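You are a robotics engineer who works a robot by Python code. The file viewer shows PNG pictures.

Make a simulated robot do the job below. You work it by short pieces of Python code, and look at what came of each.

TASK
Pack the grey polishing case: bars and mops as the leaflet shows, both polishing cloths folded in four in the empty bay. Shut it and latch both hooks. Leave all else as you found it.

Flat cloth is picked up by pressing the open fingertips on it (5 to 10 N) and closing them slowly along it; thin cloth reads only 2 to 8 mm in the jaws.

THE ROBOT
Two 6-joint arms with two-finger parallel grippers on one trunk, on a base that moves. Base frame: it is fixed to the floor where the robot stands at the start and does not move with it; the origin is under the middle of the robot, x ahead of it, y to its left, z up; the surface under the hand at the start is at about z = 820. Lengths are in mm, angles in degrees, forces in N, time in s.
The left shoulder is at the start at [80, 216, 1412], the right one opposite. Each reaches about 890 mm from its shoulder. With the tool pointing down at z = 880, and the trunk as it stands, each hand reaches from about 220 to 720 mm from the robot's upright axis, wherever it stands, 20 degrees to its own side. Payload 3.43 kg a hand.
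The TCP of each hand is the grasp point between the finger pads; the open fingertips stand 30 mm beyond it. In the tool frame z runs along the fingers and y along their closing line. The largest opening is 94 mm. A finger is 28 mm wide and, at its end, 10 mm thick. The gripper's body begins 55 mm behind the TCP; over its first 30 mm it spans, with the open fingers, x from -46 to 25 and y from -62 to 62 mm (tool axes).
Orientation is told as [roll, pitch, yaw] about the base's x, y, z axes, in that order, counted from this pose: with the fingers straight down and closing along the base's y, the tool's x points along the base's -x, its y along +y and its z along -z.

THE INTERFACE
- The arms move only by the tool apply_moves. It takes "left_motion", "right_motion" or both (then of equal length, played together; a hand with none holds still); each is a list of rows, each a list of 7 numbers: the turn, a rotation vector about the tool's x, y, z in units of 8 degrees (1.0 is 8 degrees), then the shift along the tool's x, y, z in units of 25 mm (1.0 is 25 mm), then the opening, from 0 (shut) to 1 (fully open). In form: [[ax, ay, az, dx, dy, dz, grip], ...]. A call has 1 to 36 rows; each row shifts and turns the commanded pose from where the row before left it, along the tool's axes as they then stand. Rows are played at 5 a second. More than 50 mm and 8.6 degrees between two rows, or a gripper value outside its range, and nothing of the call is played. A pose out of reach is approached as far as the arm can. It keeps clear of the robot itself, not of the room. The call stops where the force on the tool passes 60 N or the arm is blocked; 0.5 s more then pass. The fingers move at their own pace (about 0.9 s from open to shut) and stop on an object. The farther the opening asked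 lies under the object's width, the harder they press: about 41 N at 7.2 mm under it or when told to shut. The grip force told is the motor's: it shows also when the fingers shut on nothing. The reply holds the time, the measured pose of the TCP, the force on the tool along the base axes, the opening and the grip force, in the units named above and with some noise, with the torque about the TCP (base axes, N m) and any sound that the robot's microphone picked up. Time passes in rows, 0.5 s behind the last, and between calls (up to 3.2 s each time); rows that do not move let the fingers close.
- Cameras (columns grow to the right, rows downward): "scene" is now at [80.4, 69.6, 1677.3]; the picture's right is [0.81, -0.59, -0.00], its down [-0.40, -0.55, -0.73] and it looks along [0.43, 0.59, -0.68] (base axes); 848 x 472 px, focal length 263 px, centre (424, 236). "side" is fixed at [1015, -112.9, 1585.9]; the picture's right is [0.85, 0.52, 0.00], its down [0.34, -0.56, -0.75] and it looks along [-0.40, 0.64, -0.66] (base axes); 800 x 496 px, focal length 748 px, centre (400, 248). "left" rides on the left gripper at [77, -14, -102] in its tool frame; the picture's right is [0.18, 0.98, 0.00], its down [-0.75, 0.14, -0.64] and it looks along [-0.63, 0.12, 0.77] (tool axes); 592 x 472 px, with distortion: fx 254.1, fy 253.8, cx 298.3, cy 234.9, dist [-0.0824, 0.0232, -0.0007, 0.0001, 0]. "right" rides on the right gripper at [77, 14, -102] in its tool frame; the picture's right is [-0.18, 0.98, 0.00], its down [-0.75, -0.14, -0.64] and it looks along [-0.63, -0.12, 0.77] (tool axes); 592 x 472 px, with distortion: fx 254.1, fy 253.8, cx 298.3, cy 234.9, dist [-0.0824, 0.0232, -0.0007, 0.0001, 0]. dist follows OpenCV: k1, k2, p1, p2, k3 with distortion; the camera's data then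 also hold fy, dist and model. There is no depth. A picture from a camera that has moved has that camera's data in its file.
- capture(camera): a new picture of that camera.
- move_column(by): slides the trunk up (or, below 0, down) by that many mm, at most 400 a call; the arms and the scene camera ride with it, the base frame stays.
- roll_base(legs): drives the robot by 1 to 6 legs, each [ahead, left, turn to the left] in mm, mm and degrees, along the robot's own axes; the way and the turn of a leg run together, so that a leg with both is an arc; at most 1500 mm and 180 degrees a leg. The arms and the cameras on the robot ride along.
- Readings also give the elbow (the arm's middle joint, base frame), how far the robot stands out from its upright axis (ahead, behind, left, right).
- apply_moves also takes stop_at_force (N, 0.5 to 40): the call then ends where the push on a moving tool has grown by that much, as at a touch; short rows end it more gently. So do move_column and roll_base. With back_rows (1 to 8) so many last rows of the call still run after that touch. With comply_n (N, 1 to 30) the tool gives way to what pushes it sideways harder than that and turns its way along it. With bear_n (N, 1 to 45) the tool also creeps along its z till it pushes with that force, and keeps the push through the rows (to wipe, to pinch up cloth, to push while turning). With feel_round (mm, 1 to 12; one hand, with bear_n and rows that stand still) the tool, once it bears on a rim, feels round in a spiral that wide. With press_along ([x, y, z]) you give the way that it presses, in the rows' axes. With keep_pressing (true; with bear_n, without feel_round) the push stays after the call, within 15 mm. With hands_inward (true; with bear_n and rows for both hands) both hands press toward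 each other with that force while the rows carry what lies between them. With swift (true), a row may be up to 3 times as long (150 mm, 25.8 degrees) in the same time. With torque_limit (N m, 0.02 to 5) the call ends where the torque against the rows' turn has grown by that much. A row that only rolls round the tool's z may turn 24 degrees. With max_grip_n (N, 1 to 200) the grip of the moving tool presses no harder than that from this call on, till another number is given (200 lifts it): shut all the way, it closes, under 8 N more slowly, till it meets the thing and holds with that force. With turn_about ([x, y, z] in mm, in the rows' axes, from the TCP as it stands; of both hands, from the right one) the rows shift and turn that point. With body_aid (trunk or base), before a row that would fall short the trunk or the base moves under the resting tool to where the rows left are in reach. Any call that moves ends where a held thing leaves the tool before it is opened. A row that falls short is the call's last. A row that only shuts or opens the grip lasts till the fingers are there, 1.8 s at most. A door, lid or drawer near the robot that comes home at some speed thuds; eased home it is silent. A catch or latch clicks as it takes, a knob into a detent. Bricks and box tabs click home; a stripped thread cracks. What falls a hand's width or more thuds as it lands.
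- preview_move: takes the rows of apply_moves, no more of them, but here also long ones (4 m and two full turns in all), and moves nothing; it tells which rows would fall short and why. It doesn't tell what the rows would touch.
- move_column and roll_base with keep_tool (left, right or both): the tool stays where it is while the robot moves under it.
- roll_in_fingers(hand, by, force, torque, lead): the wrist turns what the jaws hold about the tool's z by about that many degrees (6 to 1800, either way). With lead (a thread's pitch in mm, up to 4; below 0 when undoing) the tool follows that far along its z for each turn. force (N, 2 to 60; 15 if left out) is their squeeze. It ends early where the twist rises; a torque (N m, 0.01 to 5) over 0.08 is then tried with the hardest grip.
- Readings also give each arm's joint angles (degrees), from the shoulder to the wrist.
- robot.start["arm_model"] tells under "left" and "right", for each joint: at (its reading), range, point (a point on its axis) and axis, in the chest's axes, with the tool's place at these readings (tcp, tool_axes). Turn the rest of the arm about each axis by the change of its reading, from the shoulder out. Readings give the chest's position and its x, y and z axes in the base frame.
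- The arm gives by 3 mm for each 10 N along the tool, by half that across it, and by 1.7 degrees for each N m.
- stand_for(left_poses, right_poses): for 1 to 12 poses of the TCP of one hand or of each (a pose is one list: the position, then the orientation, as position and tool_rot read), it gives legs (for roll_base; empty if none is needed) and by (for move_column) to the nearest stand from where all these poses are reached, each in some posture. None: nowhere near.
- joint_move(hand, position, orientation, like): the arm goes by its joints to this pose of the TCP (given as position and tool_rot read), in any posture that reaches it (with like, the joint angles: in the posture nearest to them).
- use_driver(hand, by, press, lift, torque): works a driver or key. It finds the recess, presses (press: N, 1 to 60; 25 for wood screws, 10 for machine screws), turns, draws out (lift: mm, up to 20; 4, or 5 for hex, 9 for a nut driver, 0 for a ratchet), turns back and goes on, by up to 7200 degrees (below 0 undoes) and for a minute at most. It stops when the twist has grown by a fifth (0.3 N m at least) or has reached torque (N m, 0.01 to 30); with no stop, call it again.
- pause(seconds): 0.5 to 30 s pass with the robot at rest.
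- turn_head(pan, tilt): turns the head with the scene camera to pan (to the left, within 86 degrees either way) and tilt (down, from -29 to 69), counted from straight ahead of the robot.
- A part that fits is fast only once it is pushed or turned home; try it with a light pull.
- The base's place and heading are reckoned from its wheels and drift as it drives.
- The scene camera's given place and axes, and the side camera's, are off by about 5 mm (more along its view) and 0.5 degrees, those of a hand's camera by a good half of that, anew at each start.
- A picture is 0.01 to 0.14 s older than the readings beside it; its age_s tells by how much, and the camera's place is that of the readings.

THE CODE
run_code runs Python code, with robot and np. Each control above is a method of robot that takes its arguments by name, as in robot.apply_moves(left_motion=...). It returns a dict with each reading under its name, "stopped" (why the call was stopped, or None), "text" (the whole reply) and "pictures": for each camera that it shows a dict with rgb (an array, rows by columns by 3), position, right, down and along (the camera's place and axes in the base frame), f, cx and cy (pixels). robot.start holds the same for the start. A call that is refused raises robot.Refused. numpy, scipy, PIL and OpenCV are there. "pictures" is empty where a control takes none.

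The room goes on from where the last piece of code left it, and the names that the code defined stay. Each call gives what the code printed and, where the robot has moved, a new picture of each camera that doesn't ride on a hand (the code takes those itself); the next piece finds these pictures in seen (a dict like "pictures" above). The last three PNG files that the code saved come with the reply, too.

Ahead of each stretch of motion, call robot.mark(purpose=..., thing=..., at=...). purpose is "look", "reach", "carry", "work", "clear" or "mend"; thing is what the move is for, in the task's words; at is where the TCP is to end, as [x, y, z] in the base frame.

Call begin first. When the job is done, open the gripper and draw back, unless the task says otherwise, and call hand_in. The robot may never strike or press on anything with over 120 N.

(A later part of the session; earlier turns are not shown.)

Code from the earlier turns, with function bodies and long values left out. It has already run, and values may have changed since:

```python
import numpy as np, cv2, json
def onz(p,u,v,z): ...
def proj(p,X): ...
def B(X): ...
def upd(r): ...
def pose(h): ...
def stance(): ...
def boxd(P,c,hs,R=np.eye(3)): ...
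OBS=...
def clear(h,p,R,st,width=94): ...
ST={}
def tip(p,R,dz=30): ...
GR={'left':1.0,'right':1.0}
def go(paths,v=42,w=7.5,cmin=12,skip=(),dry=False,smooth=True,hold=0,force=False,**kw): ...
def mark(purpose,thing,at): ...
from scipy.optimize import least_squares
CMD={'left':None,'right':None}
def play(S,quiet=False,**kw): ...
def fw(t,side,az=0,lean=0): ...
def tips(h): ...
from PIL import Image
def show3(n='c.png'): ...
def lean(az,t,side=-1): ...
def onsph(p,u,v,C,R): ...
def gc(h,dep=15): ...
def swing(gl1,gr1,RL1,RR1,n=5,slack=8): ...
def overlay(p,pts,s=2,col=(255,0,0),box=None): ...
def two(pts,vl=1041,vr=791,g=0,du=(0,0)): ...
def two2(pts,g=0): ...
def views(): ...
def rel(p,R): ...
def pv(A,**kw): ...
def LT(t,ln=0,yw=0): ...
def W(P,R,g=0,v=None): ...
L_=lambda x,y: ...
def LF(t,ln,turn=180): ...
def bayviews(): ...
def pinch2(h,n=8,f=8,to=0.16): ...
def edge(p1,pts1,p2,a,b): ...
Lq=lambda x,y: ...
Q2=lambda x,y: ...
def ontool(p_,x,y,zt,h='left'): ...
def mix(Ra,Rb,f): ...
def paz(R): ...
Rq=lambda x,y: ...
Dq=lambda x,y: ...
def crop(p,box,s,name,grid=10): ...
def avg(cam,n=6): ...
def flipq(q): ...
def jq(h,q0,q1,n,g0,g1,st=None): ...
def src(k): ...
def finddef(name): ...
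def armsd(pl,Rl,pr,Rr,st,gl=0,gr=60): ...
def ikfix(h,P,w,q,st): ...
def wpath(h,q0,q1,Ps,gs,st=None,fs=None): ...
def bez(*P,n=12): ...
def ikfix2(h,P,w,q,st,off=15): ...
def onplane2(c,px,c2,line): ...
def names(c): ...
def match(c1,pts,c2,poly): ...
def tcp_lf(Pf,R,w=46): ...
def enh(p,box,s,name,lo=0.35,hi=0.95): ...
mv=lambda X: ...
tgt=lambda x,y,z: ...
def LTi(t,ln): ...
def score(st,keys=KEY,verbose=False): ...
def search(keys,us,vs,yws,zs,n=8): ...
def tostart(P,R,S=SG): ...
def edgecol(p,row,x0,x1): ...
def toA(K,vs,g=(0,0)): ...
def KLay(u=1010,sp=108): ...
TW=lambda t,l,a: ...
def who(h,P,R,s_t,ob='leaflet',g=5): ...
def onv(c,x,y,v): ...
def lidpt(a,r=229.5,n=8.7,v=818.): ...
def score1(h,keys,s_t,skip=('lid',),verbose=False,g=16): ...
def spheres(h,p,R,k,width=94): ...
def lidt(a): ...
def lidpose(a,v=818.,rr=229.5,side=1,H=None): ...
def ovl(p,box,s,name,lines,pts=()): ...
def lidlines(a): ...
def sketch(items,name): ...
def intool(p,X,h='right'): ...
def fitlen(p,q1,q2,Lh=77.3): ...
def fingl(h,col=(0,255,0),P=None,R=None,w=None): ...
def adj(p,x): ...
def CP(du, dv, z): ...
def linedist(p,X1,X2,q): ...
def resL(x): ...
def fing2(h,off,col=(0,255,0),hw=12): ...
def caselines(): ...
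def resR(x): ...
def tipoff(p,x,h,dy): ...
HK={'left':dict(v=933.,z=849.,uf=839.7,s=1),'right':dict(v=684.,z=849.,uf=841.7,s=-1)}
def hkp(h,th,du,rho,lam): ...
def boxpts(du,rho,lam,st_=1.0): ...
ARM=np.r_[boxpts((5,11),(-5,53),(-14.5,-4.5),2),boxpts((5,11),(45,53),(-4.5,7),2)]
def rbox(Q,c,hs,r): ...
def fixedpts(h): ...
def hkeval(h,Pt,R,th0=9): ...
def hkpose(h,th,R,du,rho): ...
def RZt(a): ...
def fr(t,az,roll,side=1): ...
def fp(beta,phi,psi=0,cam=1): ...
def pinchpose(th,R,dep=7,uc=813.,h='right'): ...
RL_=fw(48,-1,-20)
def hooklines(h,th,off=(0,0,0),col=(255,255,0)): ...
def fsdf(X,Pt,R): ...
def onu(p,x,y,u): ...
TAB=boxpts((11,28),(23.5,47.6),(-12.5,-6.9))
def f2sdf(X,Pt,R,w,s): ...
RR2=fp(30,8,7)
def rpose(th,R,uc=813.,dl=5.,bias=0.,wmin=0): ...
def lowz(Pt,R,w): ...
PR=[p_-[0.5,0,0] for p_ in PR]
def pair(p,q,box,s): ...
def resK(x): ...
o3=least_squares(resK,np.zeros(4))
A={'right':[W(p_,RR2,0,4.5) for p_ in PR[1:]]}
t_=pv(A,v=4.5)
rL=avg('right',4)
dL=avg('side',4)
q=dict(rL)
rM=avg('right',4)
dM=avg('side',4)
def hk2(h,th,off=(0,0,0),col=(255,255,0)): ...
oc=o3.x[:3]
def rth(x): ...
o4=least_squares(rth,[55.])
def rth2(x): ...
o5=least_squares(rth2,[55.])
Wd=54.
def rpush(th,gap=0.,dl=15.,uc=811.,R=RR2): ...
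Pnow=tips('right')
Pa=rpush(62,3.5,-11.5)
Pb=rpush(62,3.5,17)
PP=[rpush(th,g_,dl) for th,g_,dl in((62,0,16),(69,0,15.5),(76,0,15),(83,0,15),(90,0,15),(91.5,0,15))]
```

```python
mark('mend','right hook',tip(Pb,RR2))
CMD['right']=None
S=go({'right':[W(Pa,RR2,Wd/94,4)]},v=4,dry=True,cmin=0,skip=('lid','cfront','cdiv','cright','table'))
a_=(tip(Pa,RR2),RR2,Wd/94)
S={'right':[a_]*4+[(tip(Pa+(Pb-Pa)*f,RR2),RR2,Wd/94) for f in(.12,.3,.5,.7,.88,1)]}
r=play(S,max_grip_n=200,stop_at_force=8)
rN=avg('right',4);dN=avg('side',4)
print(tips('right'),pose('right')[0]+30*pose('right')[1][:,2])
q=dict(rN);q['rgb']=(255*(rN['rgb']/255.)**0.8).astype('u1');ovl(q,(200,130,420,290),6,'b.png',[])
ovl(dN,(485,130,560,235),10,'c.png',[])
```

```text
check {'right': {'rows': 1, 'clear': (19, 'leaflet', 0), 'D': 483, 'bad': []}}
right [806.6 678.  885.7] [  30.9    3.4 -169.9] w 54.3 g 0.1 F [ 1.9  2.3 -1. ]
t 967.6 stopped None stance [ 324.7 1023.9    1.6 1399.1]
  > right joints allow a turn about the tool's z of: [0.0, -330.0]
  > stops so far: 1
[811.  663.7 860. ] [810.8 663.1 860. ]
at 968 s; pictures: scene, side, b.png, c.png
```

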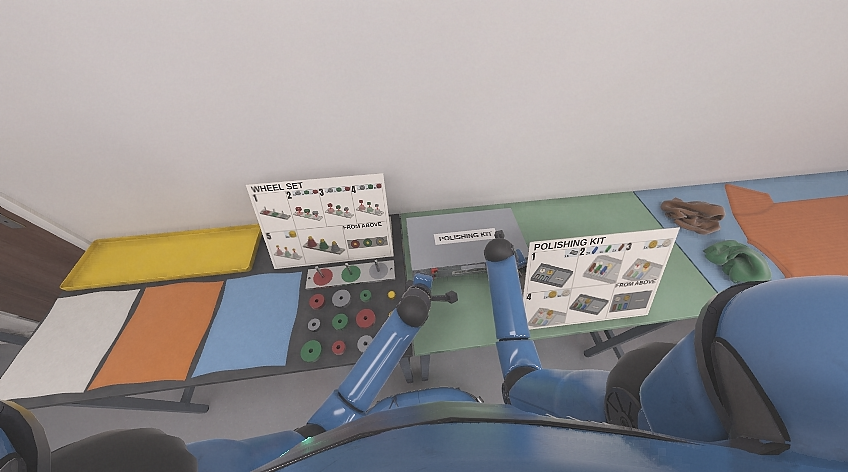

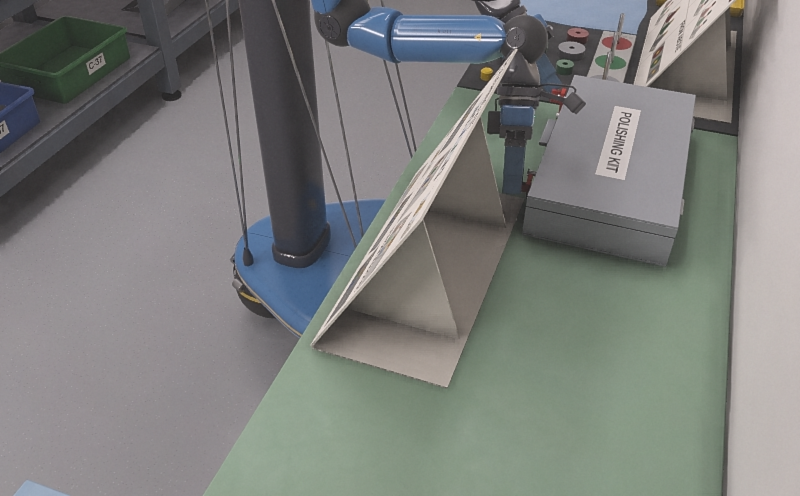

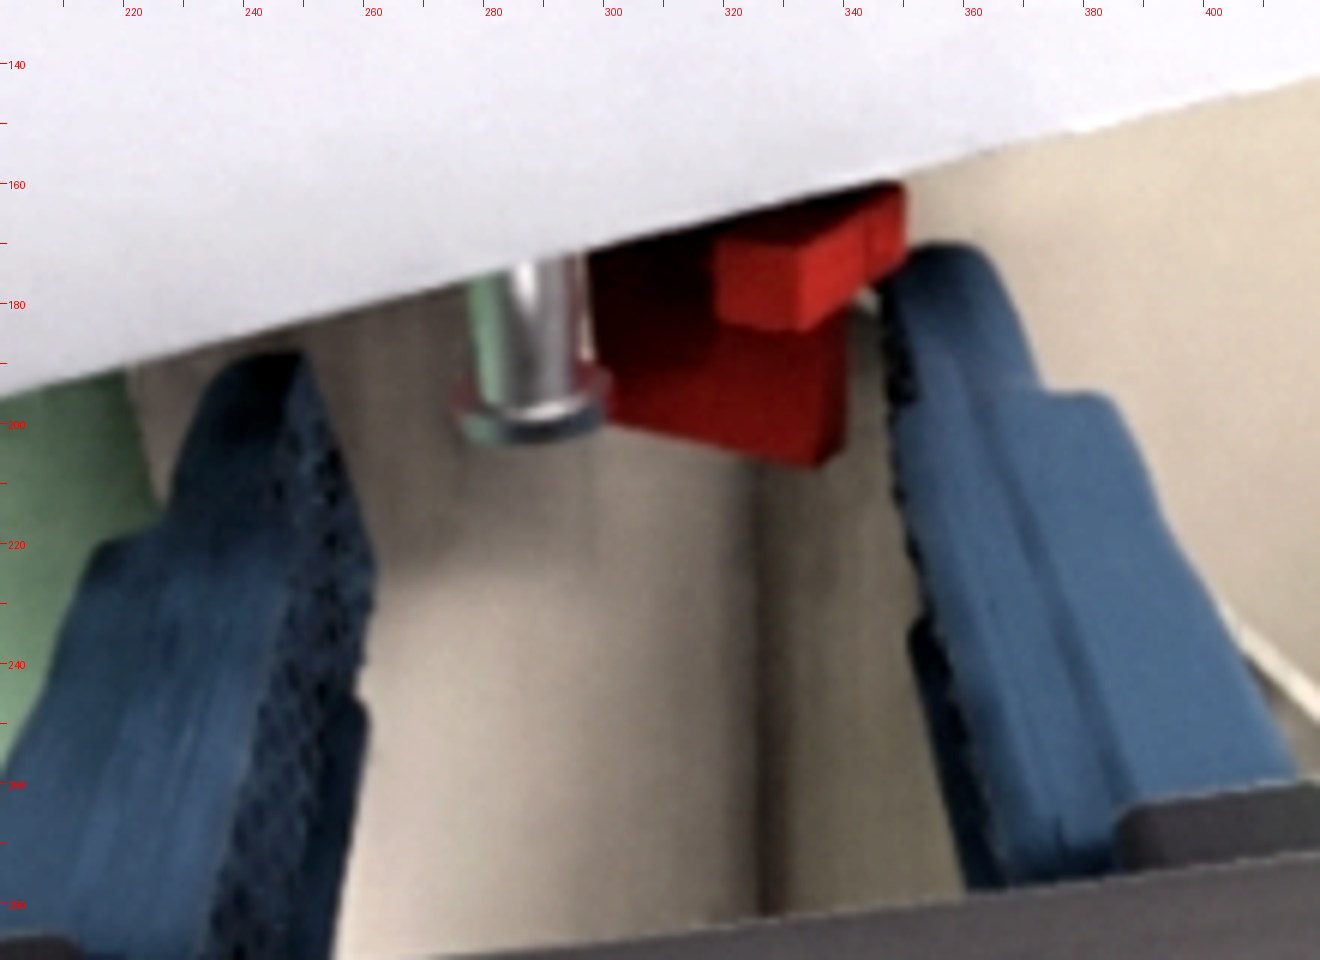

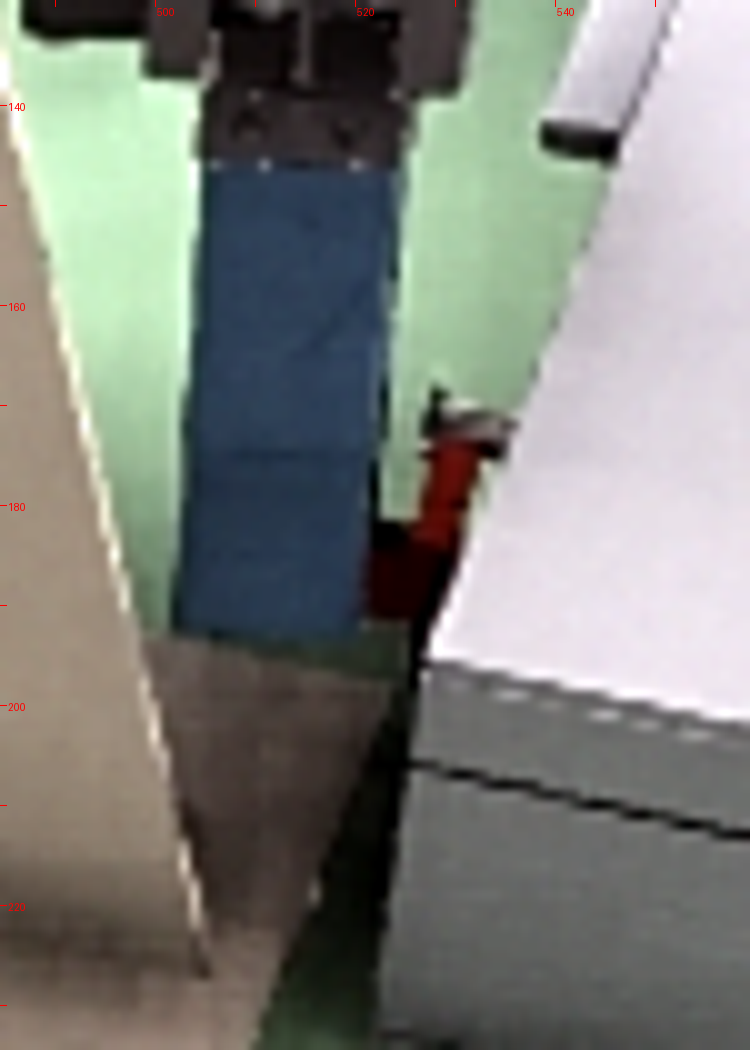

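```python
mark('work','right hook',tip(PP[-1],RR2))
A={'right':[W(p_+[0.5,0,0],RR2,Wd/94,3) for p_ in PP]}
S=go(A,v=3,dry=True,cmin=0,skip=('lid','cfront','cdiv','cright','table'))
t_=pv(A,v=3);print(t_);assert 'every row' in t_
r=go(A,v=3,cmin=0,skip=('lid','cfront','cdiv','cright','table'),stop_at_force=13)
rO=avg('right',4);dO=avg('side',4);lO=avg('left',2)
print(tips('right'),pose('right')[0]+30*pose('right')[1][:,2])
q=dict(rO);q['rgb']=(255*(rO['rgb']/255.)**0.8).astype('u1');ovl(q,(200,130,420,290),6,'b.png',[])
ovl(dO,(485,130,560,235),10,'c.png',[])
```

```text
check {'right': {'rows': 12, 'clear': (15, 'leafsup', 0), 'D': 501, 'bad': []}}
every row is in reach
right [807.1 702.4 897.4] [  31.     3.5 -170.1] w 54.9 g 2.3 F [ 2.9 -6.9 -1. ]
t 970.3 stopped None stance [ 324.7 1023.2    1.6 1399.1]
  > right joints allow a turn about the tool's z of: [0.0, -330.0]
  > heard: click
  > stops so far: 1
[811.5 689.9 871.7] [811.3 687.5 871.7]
at 970 s; pictures: scene, side, b.png, c.png
```

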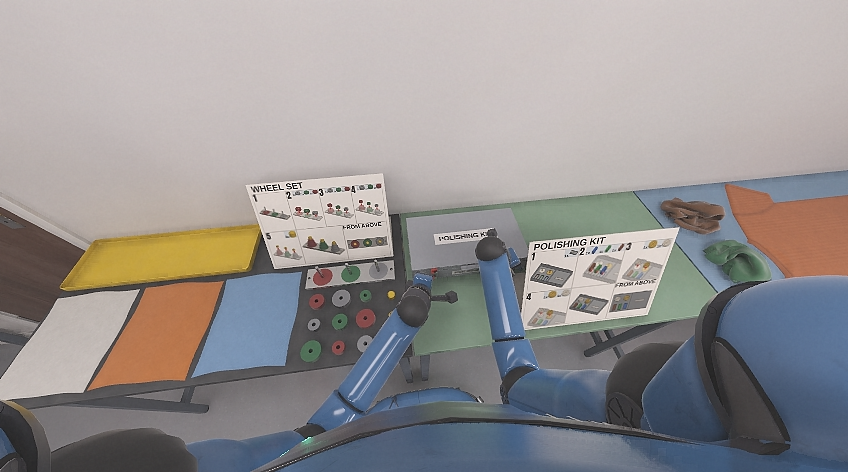

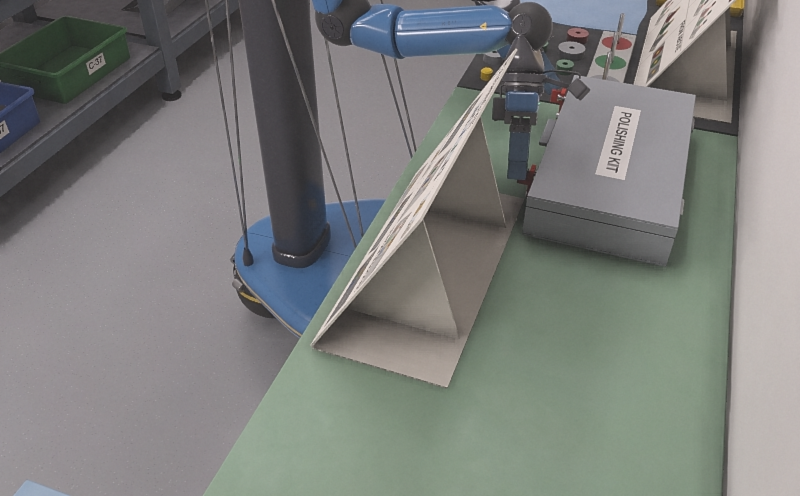

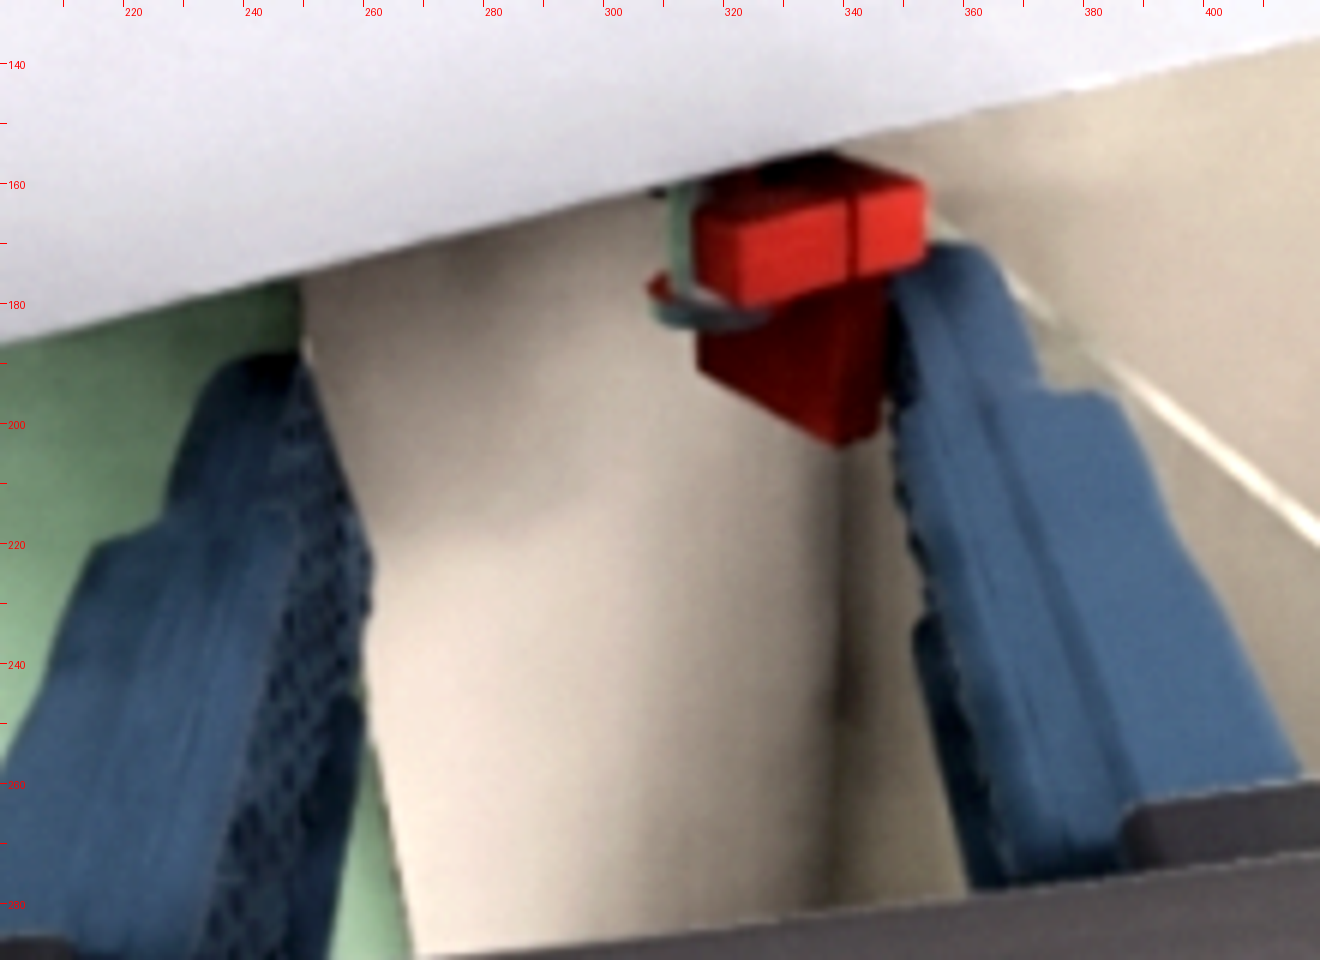

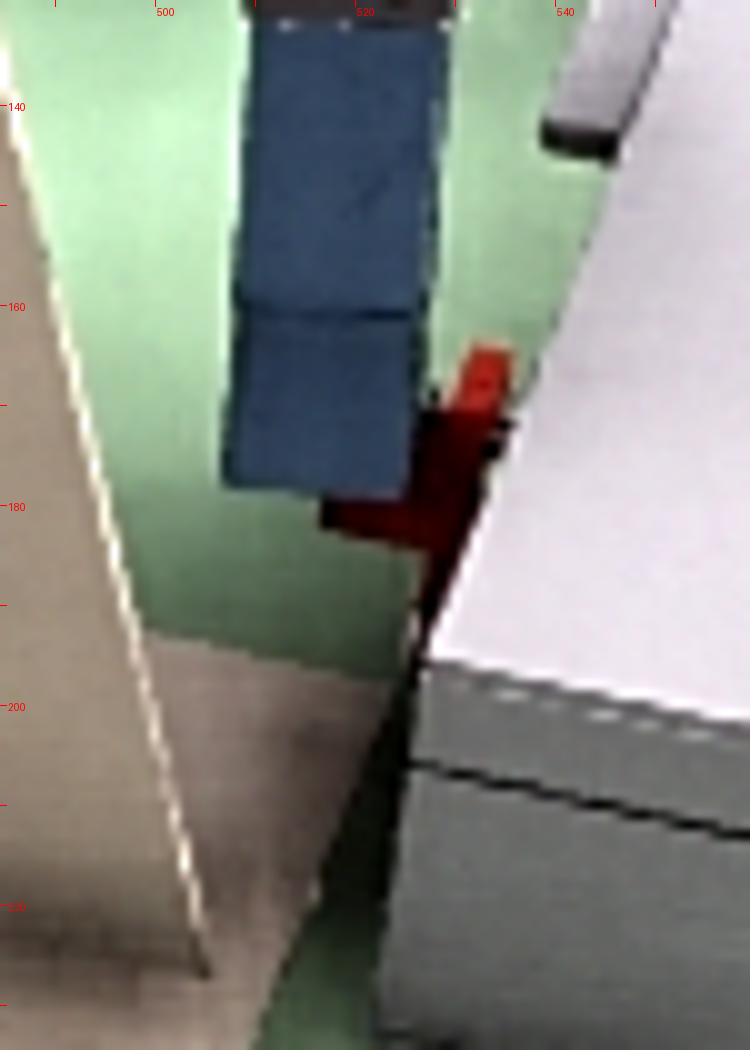

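```python
def rth(x):
    o_=x[1:4];k=HK['right'];r=[]
    for (du,r_,l_),q_ in(((28,47.6,-6.9),(339.3,204.3)),((28,47.6,-12.5),(346,201)),((28,23.5,-6.9),(315.7,191.3)),((10.5,52.3,6.5),(322.5,180.8)),((10.5,52.3,-13),(354,173))):
        r+=list(proj(rO,hkp('right',x[0],du,r_,l_)+o_)[0]-q_)
    r+=list(proj(rO,np.array([k['uf']-13,k['v'],k['z']+39])+o_)[0]-(318.7,178.5))
    return np.r_[r,(o_-[-2.5,-2,2.3])/3]
o6=least_squares(rth,[88.,-2.5,-2,2]);print(o6.x.round(1),o6.fun.round(1))
PRn=tips('right');PLn=tips('left')
RE=fw(42,1,-35);LE=fw(45,-1,-20)
K=[(PLn+[-3,4,1],RL_,PRn+[-2,-5,1.5],RR2),
   (PLn+[-22,14,14],RL_,PRn+[-4,-5,3]-RR2[:,2]*30,RR2),
   ((770,995,930),LE,(795,738,945),mix(RR2,RE,0.3)),
   ((745,1015,965),LE,(765,790,985),RE)]
A={'left':[W(k[0],k[1],g_,v_) for k,g_,v_ in zip(K,(0,0,0.6,1),(5,14,26,24))],'right':[W(k[2],k[3],g_,v_) for k,g_,v_ in zip(K,(Wd/94,Wd/94,0.8,1),(5,14,26,24))]}
S=go(A,v=26,dry=True,skip=('lid','cfront','cdiv','cright','table'))
for i in range(len(S['right'])):
    p_,R_,g_=S['right'][i][:3];Pt=p_+30*R_[:,2];k1=clear('right',p_,R_,stance(),g_*94)
    pl,Rl,gl=S['left'][i][:3];k2=clear('left',pl,Rl,stance(),gl*94)
    print(i,Pt.round(),round(g_,2),k1['q'].round(),'hook',[round(f2sdf(hkp('right',90,*np.r_[TAB,ARM].T),Pt,R_,g_*94,s).min(),1) for s in(-1,1)],{n:round(c) for n,c in k1['c'].items() if c<45 and n[0]!='c'},'| L',round(gl,2),[round(f2sdf(hkp('left',90,*np.r_[TAB,ARM].T),pl+30*Rl[:,2],Rl,gl*94,s).min(),1) for s in(-1,1)],{n:round(c) for n,c in k2['c'].items() if c<45 and n[0]!='c'})
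print(pv(A,v=26))
```

```text
[89.7 -3.4 -3.8 -0.5] [-0.5  0.   0.8  0.7 -1.  -0.1  0.4  0.9  0.4  0.1 -0.2 -1.7 -0.3 -0.6
 -0.9]
check {'left': {'rows': 12, 'clear': (177, 'leaflet2', 0), 'D': 489, 'bad': []}, 'right': {'rows': 12, 'clear': (23, 'leaflet', 2), 'D': 491, 'bad': []}, 'arms': 52}
0 [811. 689. 872.] 0.57 [  2.   2.   0. 101. -30. -93. 166.] hook [np.float64(34.3), np.float64(0.4)] {'leaflet': 30, 'leafsup': 39, 'lid': 12, 'table': 32} | L 0.0 [np.float64(0.6), np.float64(4.0)] {'lid': 15}
1 [810. 688. 875.] 0.57 [  3.   2.   0. 102. -30. -93. 165.] hook [np.float64(34.0), np.float64(2.9)] {'leaflet': 27, 'leafsup': 38, 'lid': 13, 'table': 36} | L 0.0 [np.float64(3.5), np.float64(8.3)] {'lid': 19}
2 [807. 691. 884.] 0.57 [  2.   2.   0. 103. -30. -95. 165.] hook [np.float64(35.3), np.float64(4.5)] {'leaflet': 23, 'leafsup': 41, 'lid': 18, 'table': 44} | L 0.0 [np.float64(10.1), np.float64(15.9)] {'lid': 25}
3 [804. 699. 897.] 0.57 [  1.   2.   0. 106. -30. -98. 165.] hook [np.float64(37.3), np.float64(14.5)] {'leaflet': 23, 'lid': 27} | L 0.0 [np.float64(21.1), np.float64(25.7)] {'lid': 35}
4 [801. 711. 913.] 0.63 [ -1.   0.   0. 110. -31. -99. 162.] hook [np.float64(51.3), np.float64(30.7)] {'leaflet': 25, 'lid': 33} | L 0.16 [np.float64(35.2), np.float64(42.7)] {}
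5 [797. 726. 931.] 0.73 [ -4.  -1.   0. 115. -32. -99. 158.] hook [np.float64(72.6), np.float64(51.3)] {'leaflet': 29, 'lid': 44} | L 0.42 [np.float64(52.6), np.float64(64.2)] {}
6 [792. 741. 946.] 0.81 [ -7.  -4.   0. 119. -33. -99. 154.] hook [np.float64(94.2), np.float64(72.4)] {'leaflet': 39} | L 0.63 [np.float64(69.3), np.float64(82.7)] {}
7 [786. 753. 957.] 0.86 [ -9.  -6.   0. 123. -33. -97. 149.] hook [np.float64(112.2), np.float64(90.2)] {'leaflet': 43} | L 0.72 [np.float64(82.5), np.float64(95.0)] {}
8 [779. 765. 966.] 0.91 [-12.  -9.   0. 127. -33. -95. 144.] hook [np.float64(128.0), np.float64(106.2)] {} | L 0.81 [np.float64(94.3), np.float64(106.2)] {}
9 [772. 778. 976.] 0.95 [-14. -12.   0. 131. -33. -92. 139.] hook [np.float64(142.6), np.float64(122.3)] {} | L 0.91 [np.float64(106.3), np.float64(117.5)] {}
10 [767. 787. 983.] 0.99 [-15. -15.   0. 133. -32. -90. 135.] hook [np.float64(153.2), np.float64(135.1)] {} | L 0.98 [np.float64(115.2), np.float64(125.9)] {}
11 [765. 790. 985.] 1.0 [-16. -15.   0. 134. -32. -90. 134.] hook [np.float64(156.7), np.float64(139.5)] {} | L 1.0 [np.float64(118.2), np.float64(128.8)] {}
every row is in reach
at 970 s; pictures: scene, side
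```

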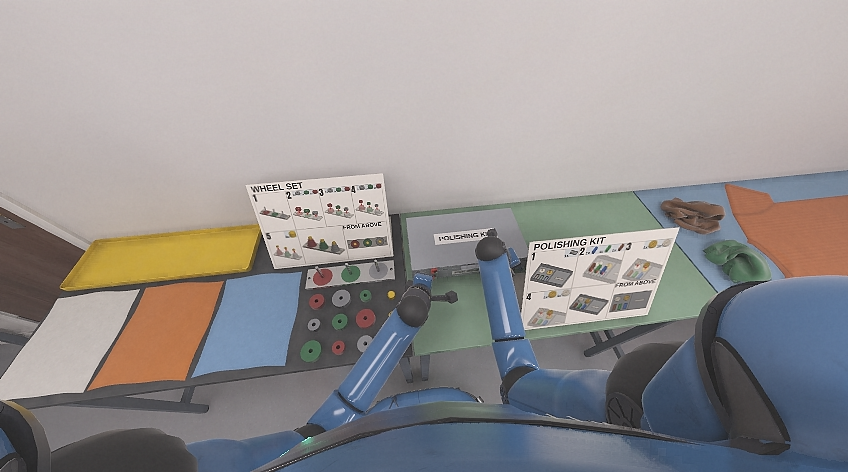

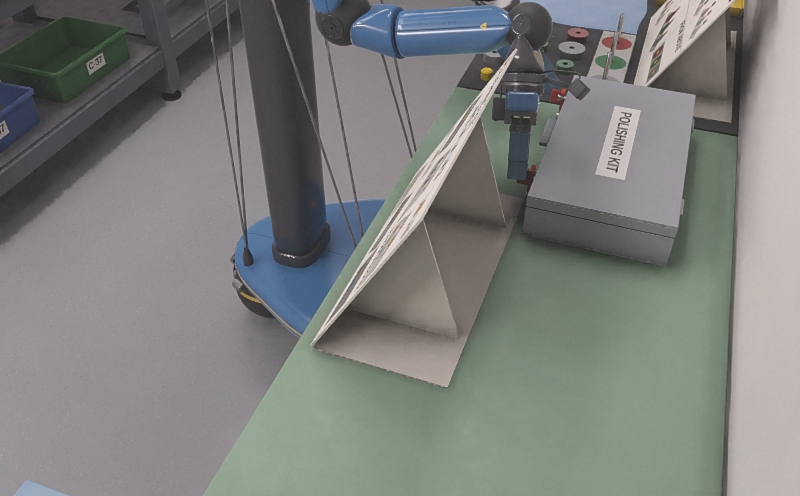

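```python
K=[(PLn+[-3,4,1],RL_,PRn+[-2,-8,3],RR2),
   (PLn+[-22,16,14],RL_,PRn+[-4,-7.5,4]-RR2[:,2]*30,RR2),
   ((768,1003,932),LE,(795,738,945),mix(RR2,RE,0.3)),
   ((740,1035,970),LE,(765,788,985),RE)]
A={'left':[W(k[0],k[1],g_,v_) for k,g_,v_ in zip(K,(0,0,0.6,1),(4,13,26,24))],'right':[W(k[2],k[3],g_,v_) for k,g_,v_ in zip(K,(Wd/94,Wd/94,0.8,1),(4,13,26,24))]}
S=go(A,v=26,dry=True,skip=('lid','cfront','cdiv','cright','table'))
print([round(f2sdf(hkp('right',90,*np.r_[TAB,ARM].T),s_r[0]+30*s_r[1][:,2],s_r[1],s_r[2]*94,1).min(),1) for s_r in S['right'][:6]])
t_=pv(A,v=26);print(t_);assert 'every row' in t_
mark('clear','polishing case',tip(np.array([765,788,985.]),RE))
r=go(A,v=26,skip=('lid','cfront','cdiv','cright','table'),hold=1)
rP=avg('right',4);dP=avg('side',4);lP=avg('left',4);sP=avg('scene',4)
Image.fromarray(np.hstack([lP['rgb'],rP['rgb']]).astype('u1')).resize((1776,708),Image.LANCZOS).save('a.png')
ovl(dP,(480,50,720,280),5,'b.png',[])
ovl(sP,(230,160,700,380),4,'c.png',[])
```

```text
check {'left': {'rows': 14, 'clear': (177, 'leaflet2', 1), 'D': 489, 'bad': []}, 'right': {'rows': 14, 'clear': (20, 'leaflet', 4), 'D': 492, 'bad': []}, 'arms': 60}
[np.float64(0.1), np.float64(2.9), np.float64(5.9), np.float64(7.4), np.float64(10.6), np.float64(21.8)]
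every row is in reach
left [ 720.1 1043.7  992. ] [-44.9  -0.1  70.1] w 91.8 g 0.0 F [-0.3 -1.4  1.5]
right [ 748.   799.4 1007.4] [  42.1    0.1 -124.9] w 93.0 g 0.0 F [ 3.7 -2.  -1.8]
t 973.4 stopped None stance [ 324.7 1023.7    1.6 1399.1]
  > left joints allow a turn about the tool's z of: [280.0, -60.0]
  > right joints allow a turn about the tool's z of: [30.0, -300.0]
  > stops so far: 1
at 973 s; pictures: scene, side, a.png, b.png, c.png
```

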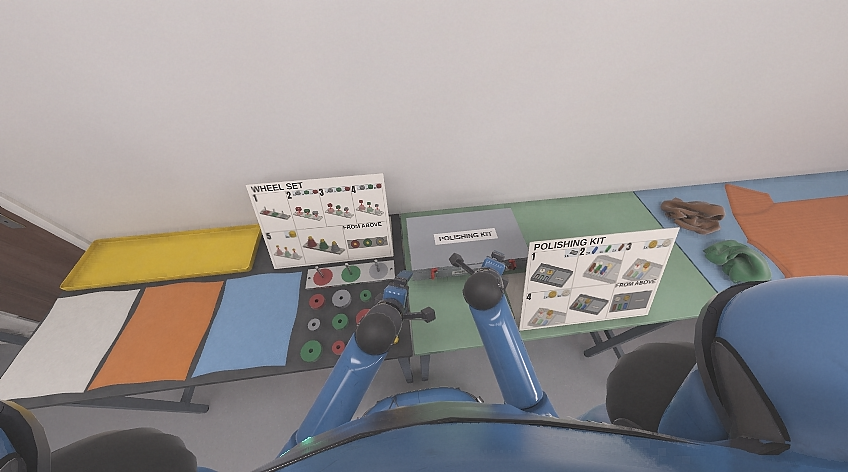

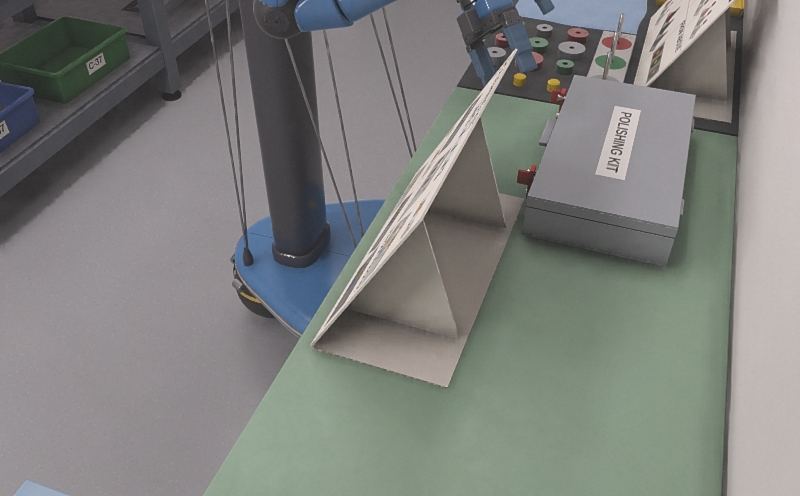

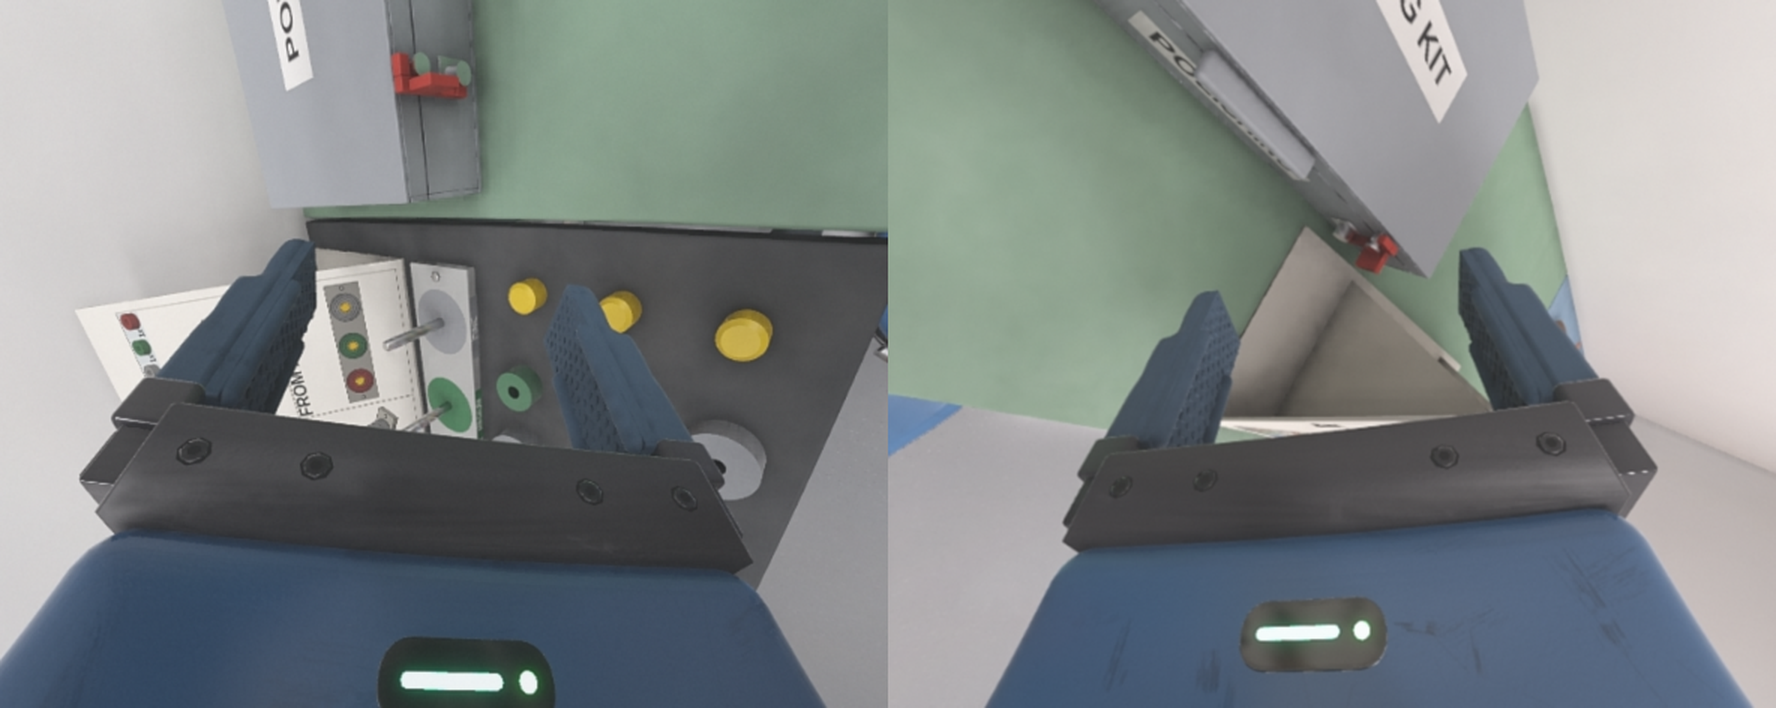

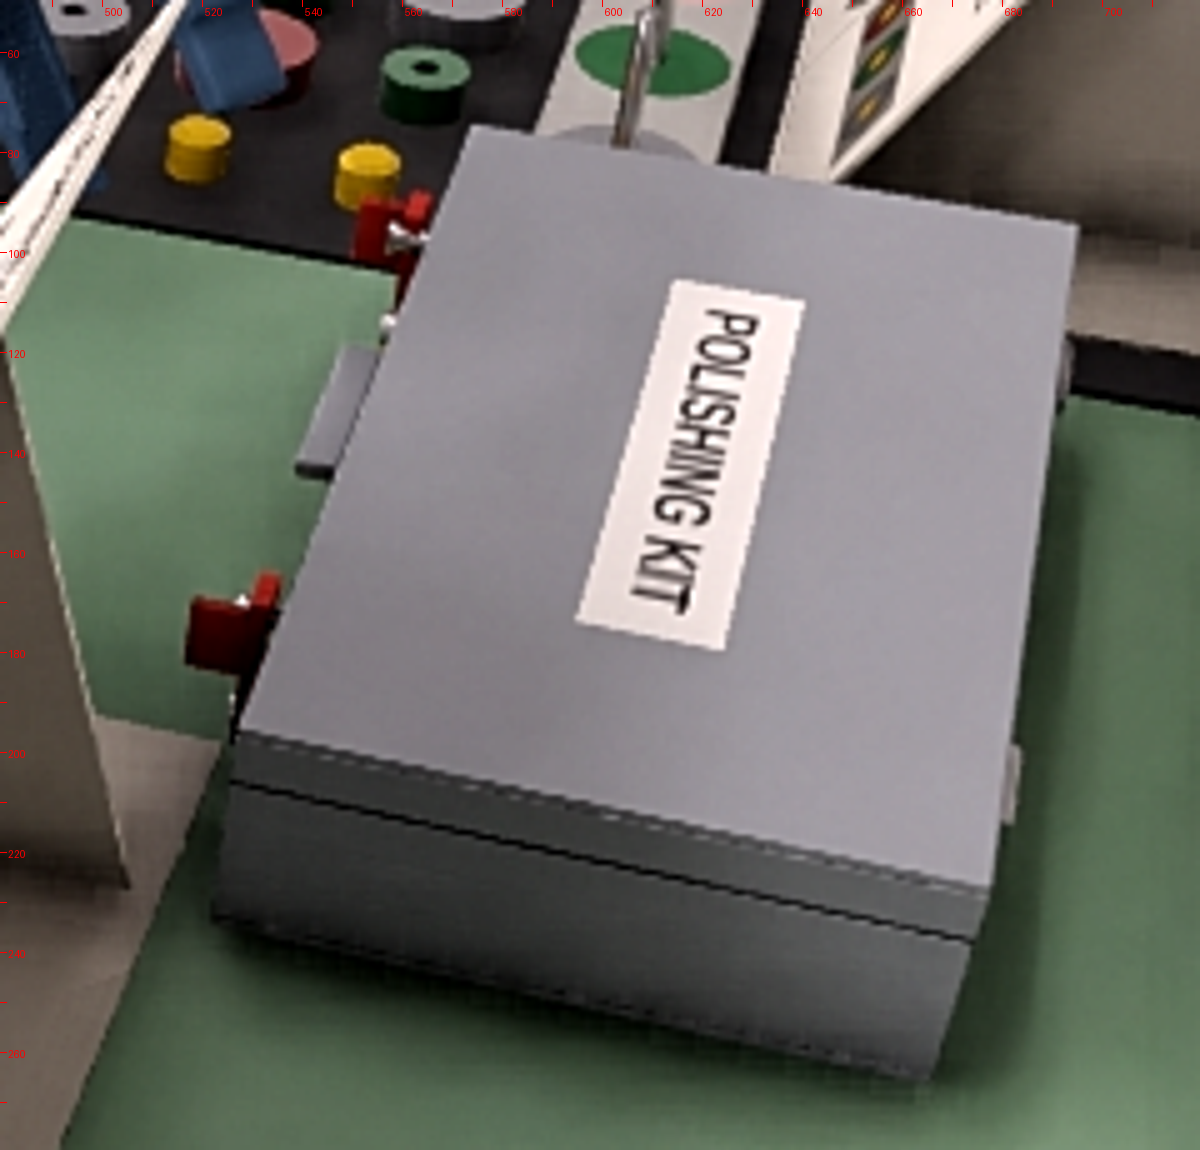

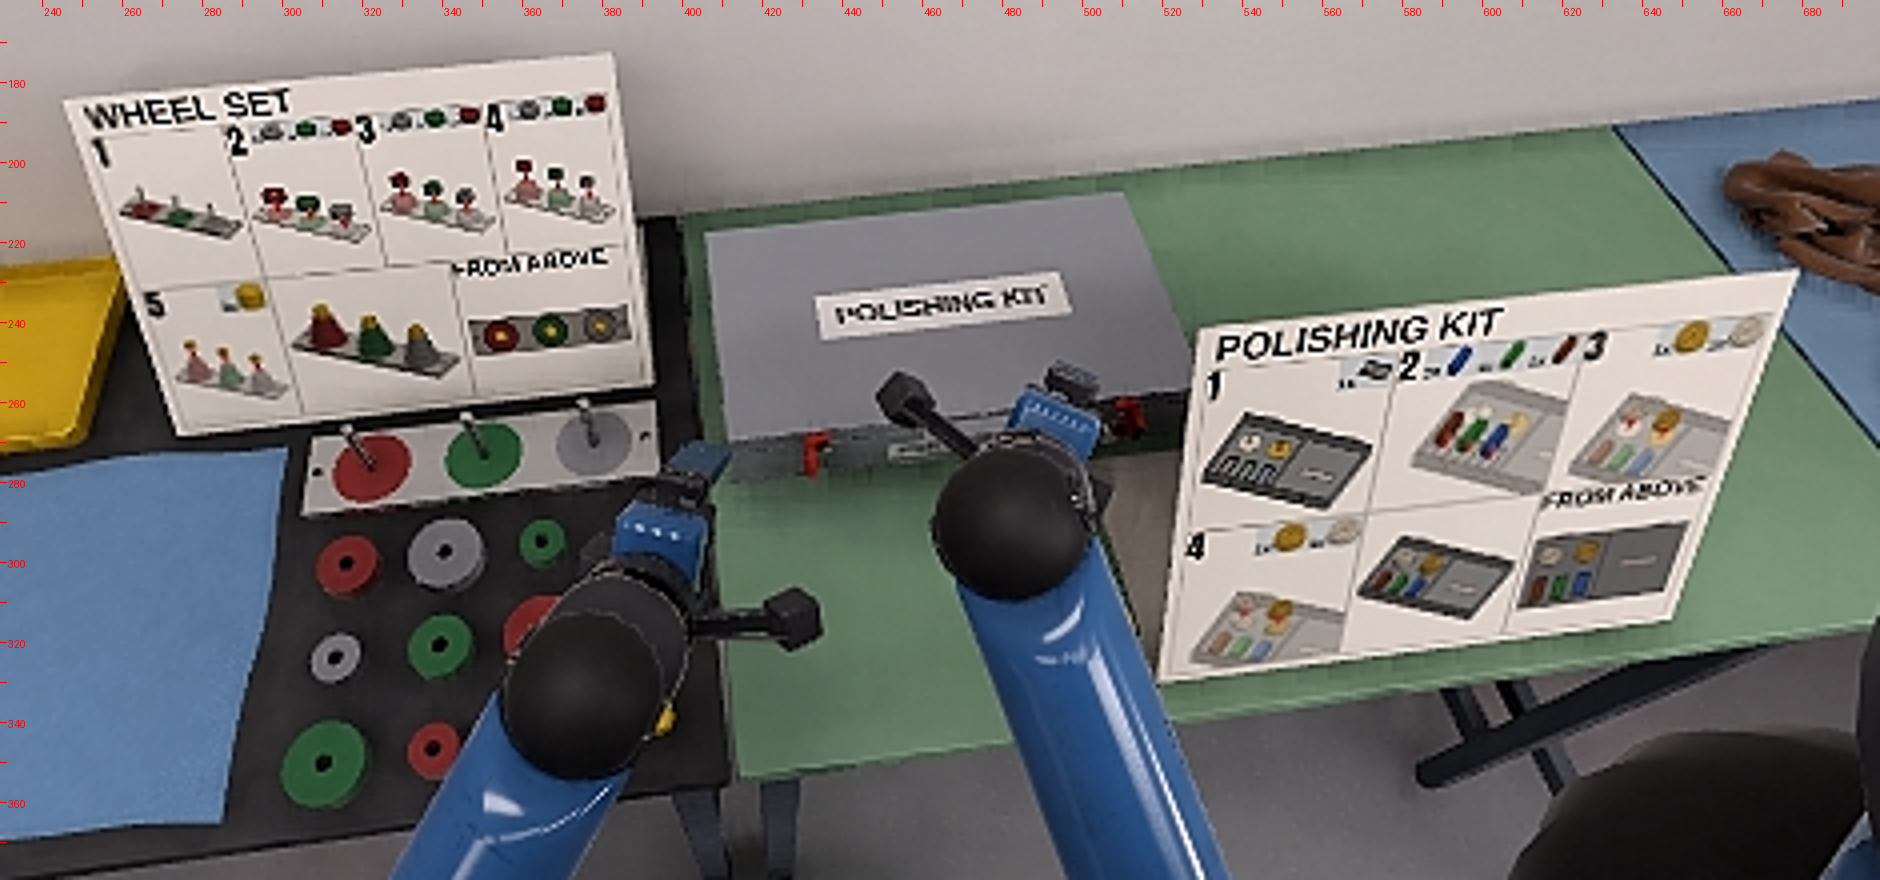

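```python
d0=robot.start['pictures']['side']
Image.fromarray(np.hstack([d0['rgb'],dP['rgb']]).astype('u1')).save('a.png')
g1=cv2.cvtColor(d0['rgb'].astype('u1'),cv2.COLOR_RGB2GRAY);g2=cv2.cvtColor(dP['rgb'].astype('u1'),cv2.COLOR_RGB2GRAY)
pts=np.array([[314,343],[449,383],[427,218],[505,224],[667,263],[523,233],[553,85],[565,66],[605,80],[635,94]],'f4')
p2,st_,err=cv2.calcOpticalFlowPyrLK(g1,g2,pts.reshape(-1,1,2),None,winSize=(13,13),maxLevel=2)
for a_,b_,z_ in zip(pts,p2[:,0],(825,822,1090,822,820,820,830,830,825,825)): print(a_,(b_-a_).round(1),(onz(dP,*b_,z_)-onz(dP,*a_,z_)).round(1))
i1=ovl(lP,(245,20,335,80),9,None,hk2('left',90,(2.3,1.3,4)));i2=ovl(rP,(285,135,355,195),11,None,hk2('right',90,(-2,-2,2)))
im=Image.new('RGB',(i1.width+i2.width,max(i1.height,i2.height)));im.paste(i1,(0,0));im.paste(i2,(i1.width,0));im.save('b.png')
```

```text
[314. 343.] [-1.  1.] [-0.5 -2.  -0. ]
[449. 383.] [-1.5  2.9] [-0.4 -5.   0. ]
[427. 218.] [-1.6  1.5] [-0.8 -3.   0. ]
[505. 224.] [-0.   1.4] [ 0.9 -3.4  0. ]
[667. 263.] [ 3.9 -9. ] [ 3.6 23.4  0. ]
[523. 233.] [-0.7  0.8] [-0.6 -2.4  0. ]
[553.  85.] [ 92.2 -14.9] [168.4 130.5   0. ]
[565.  66.] [ 0. -0.] [0.1 0.2 0. ]
[605.  80.] [-46.  69.] [ -38. -286.    0.]
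[635.  94.] [-16.4  86.5] [  11.6 -309.1    0. ]
at 973 s; pictures: a.png, b.png
```

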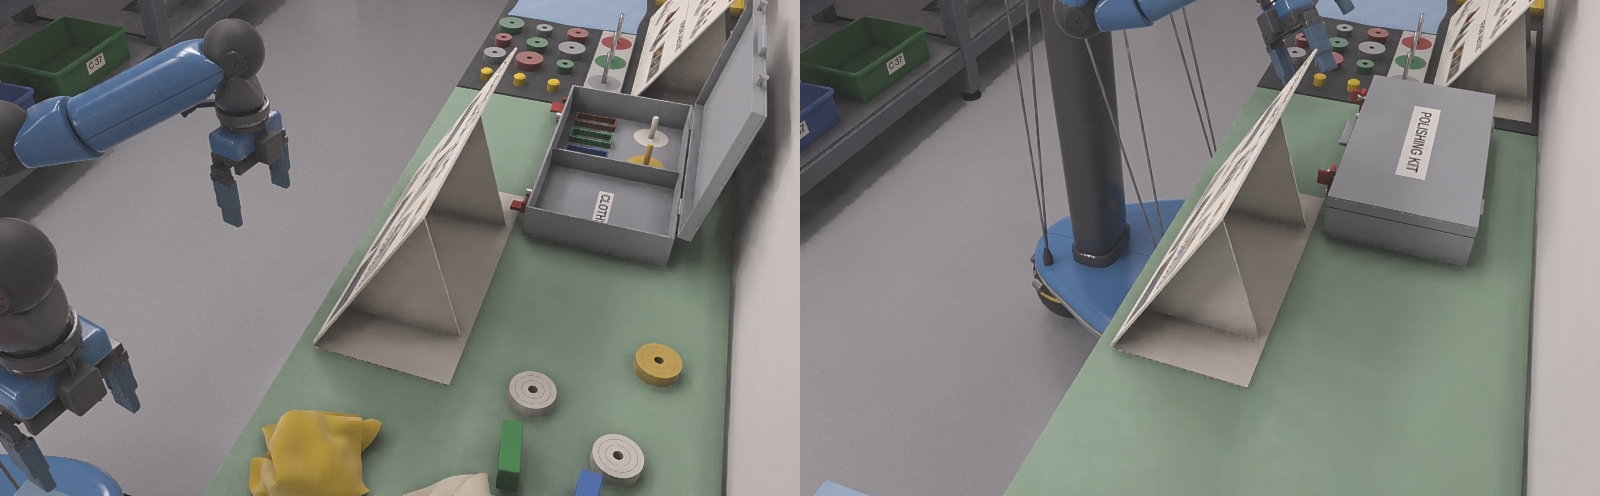

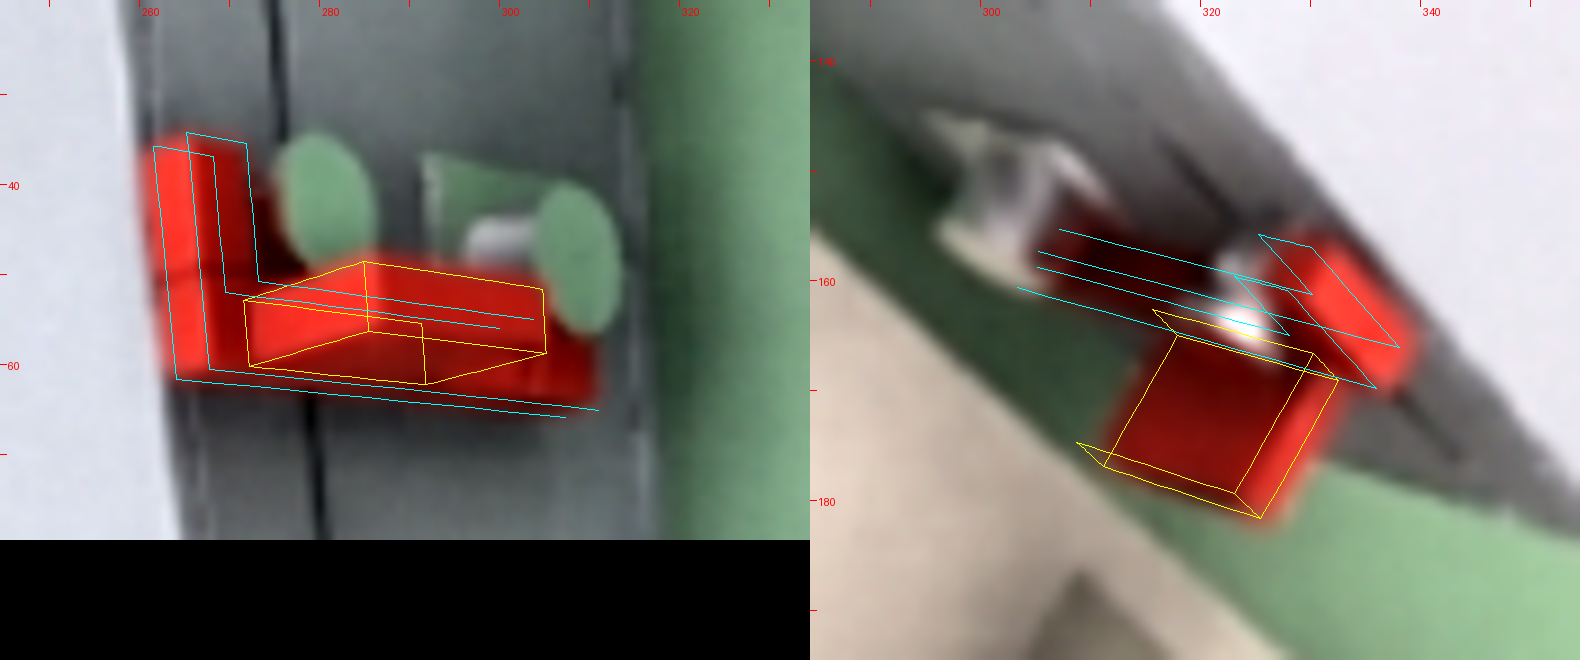

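Request:
hand_in()

```text
Handed in.
```

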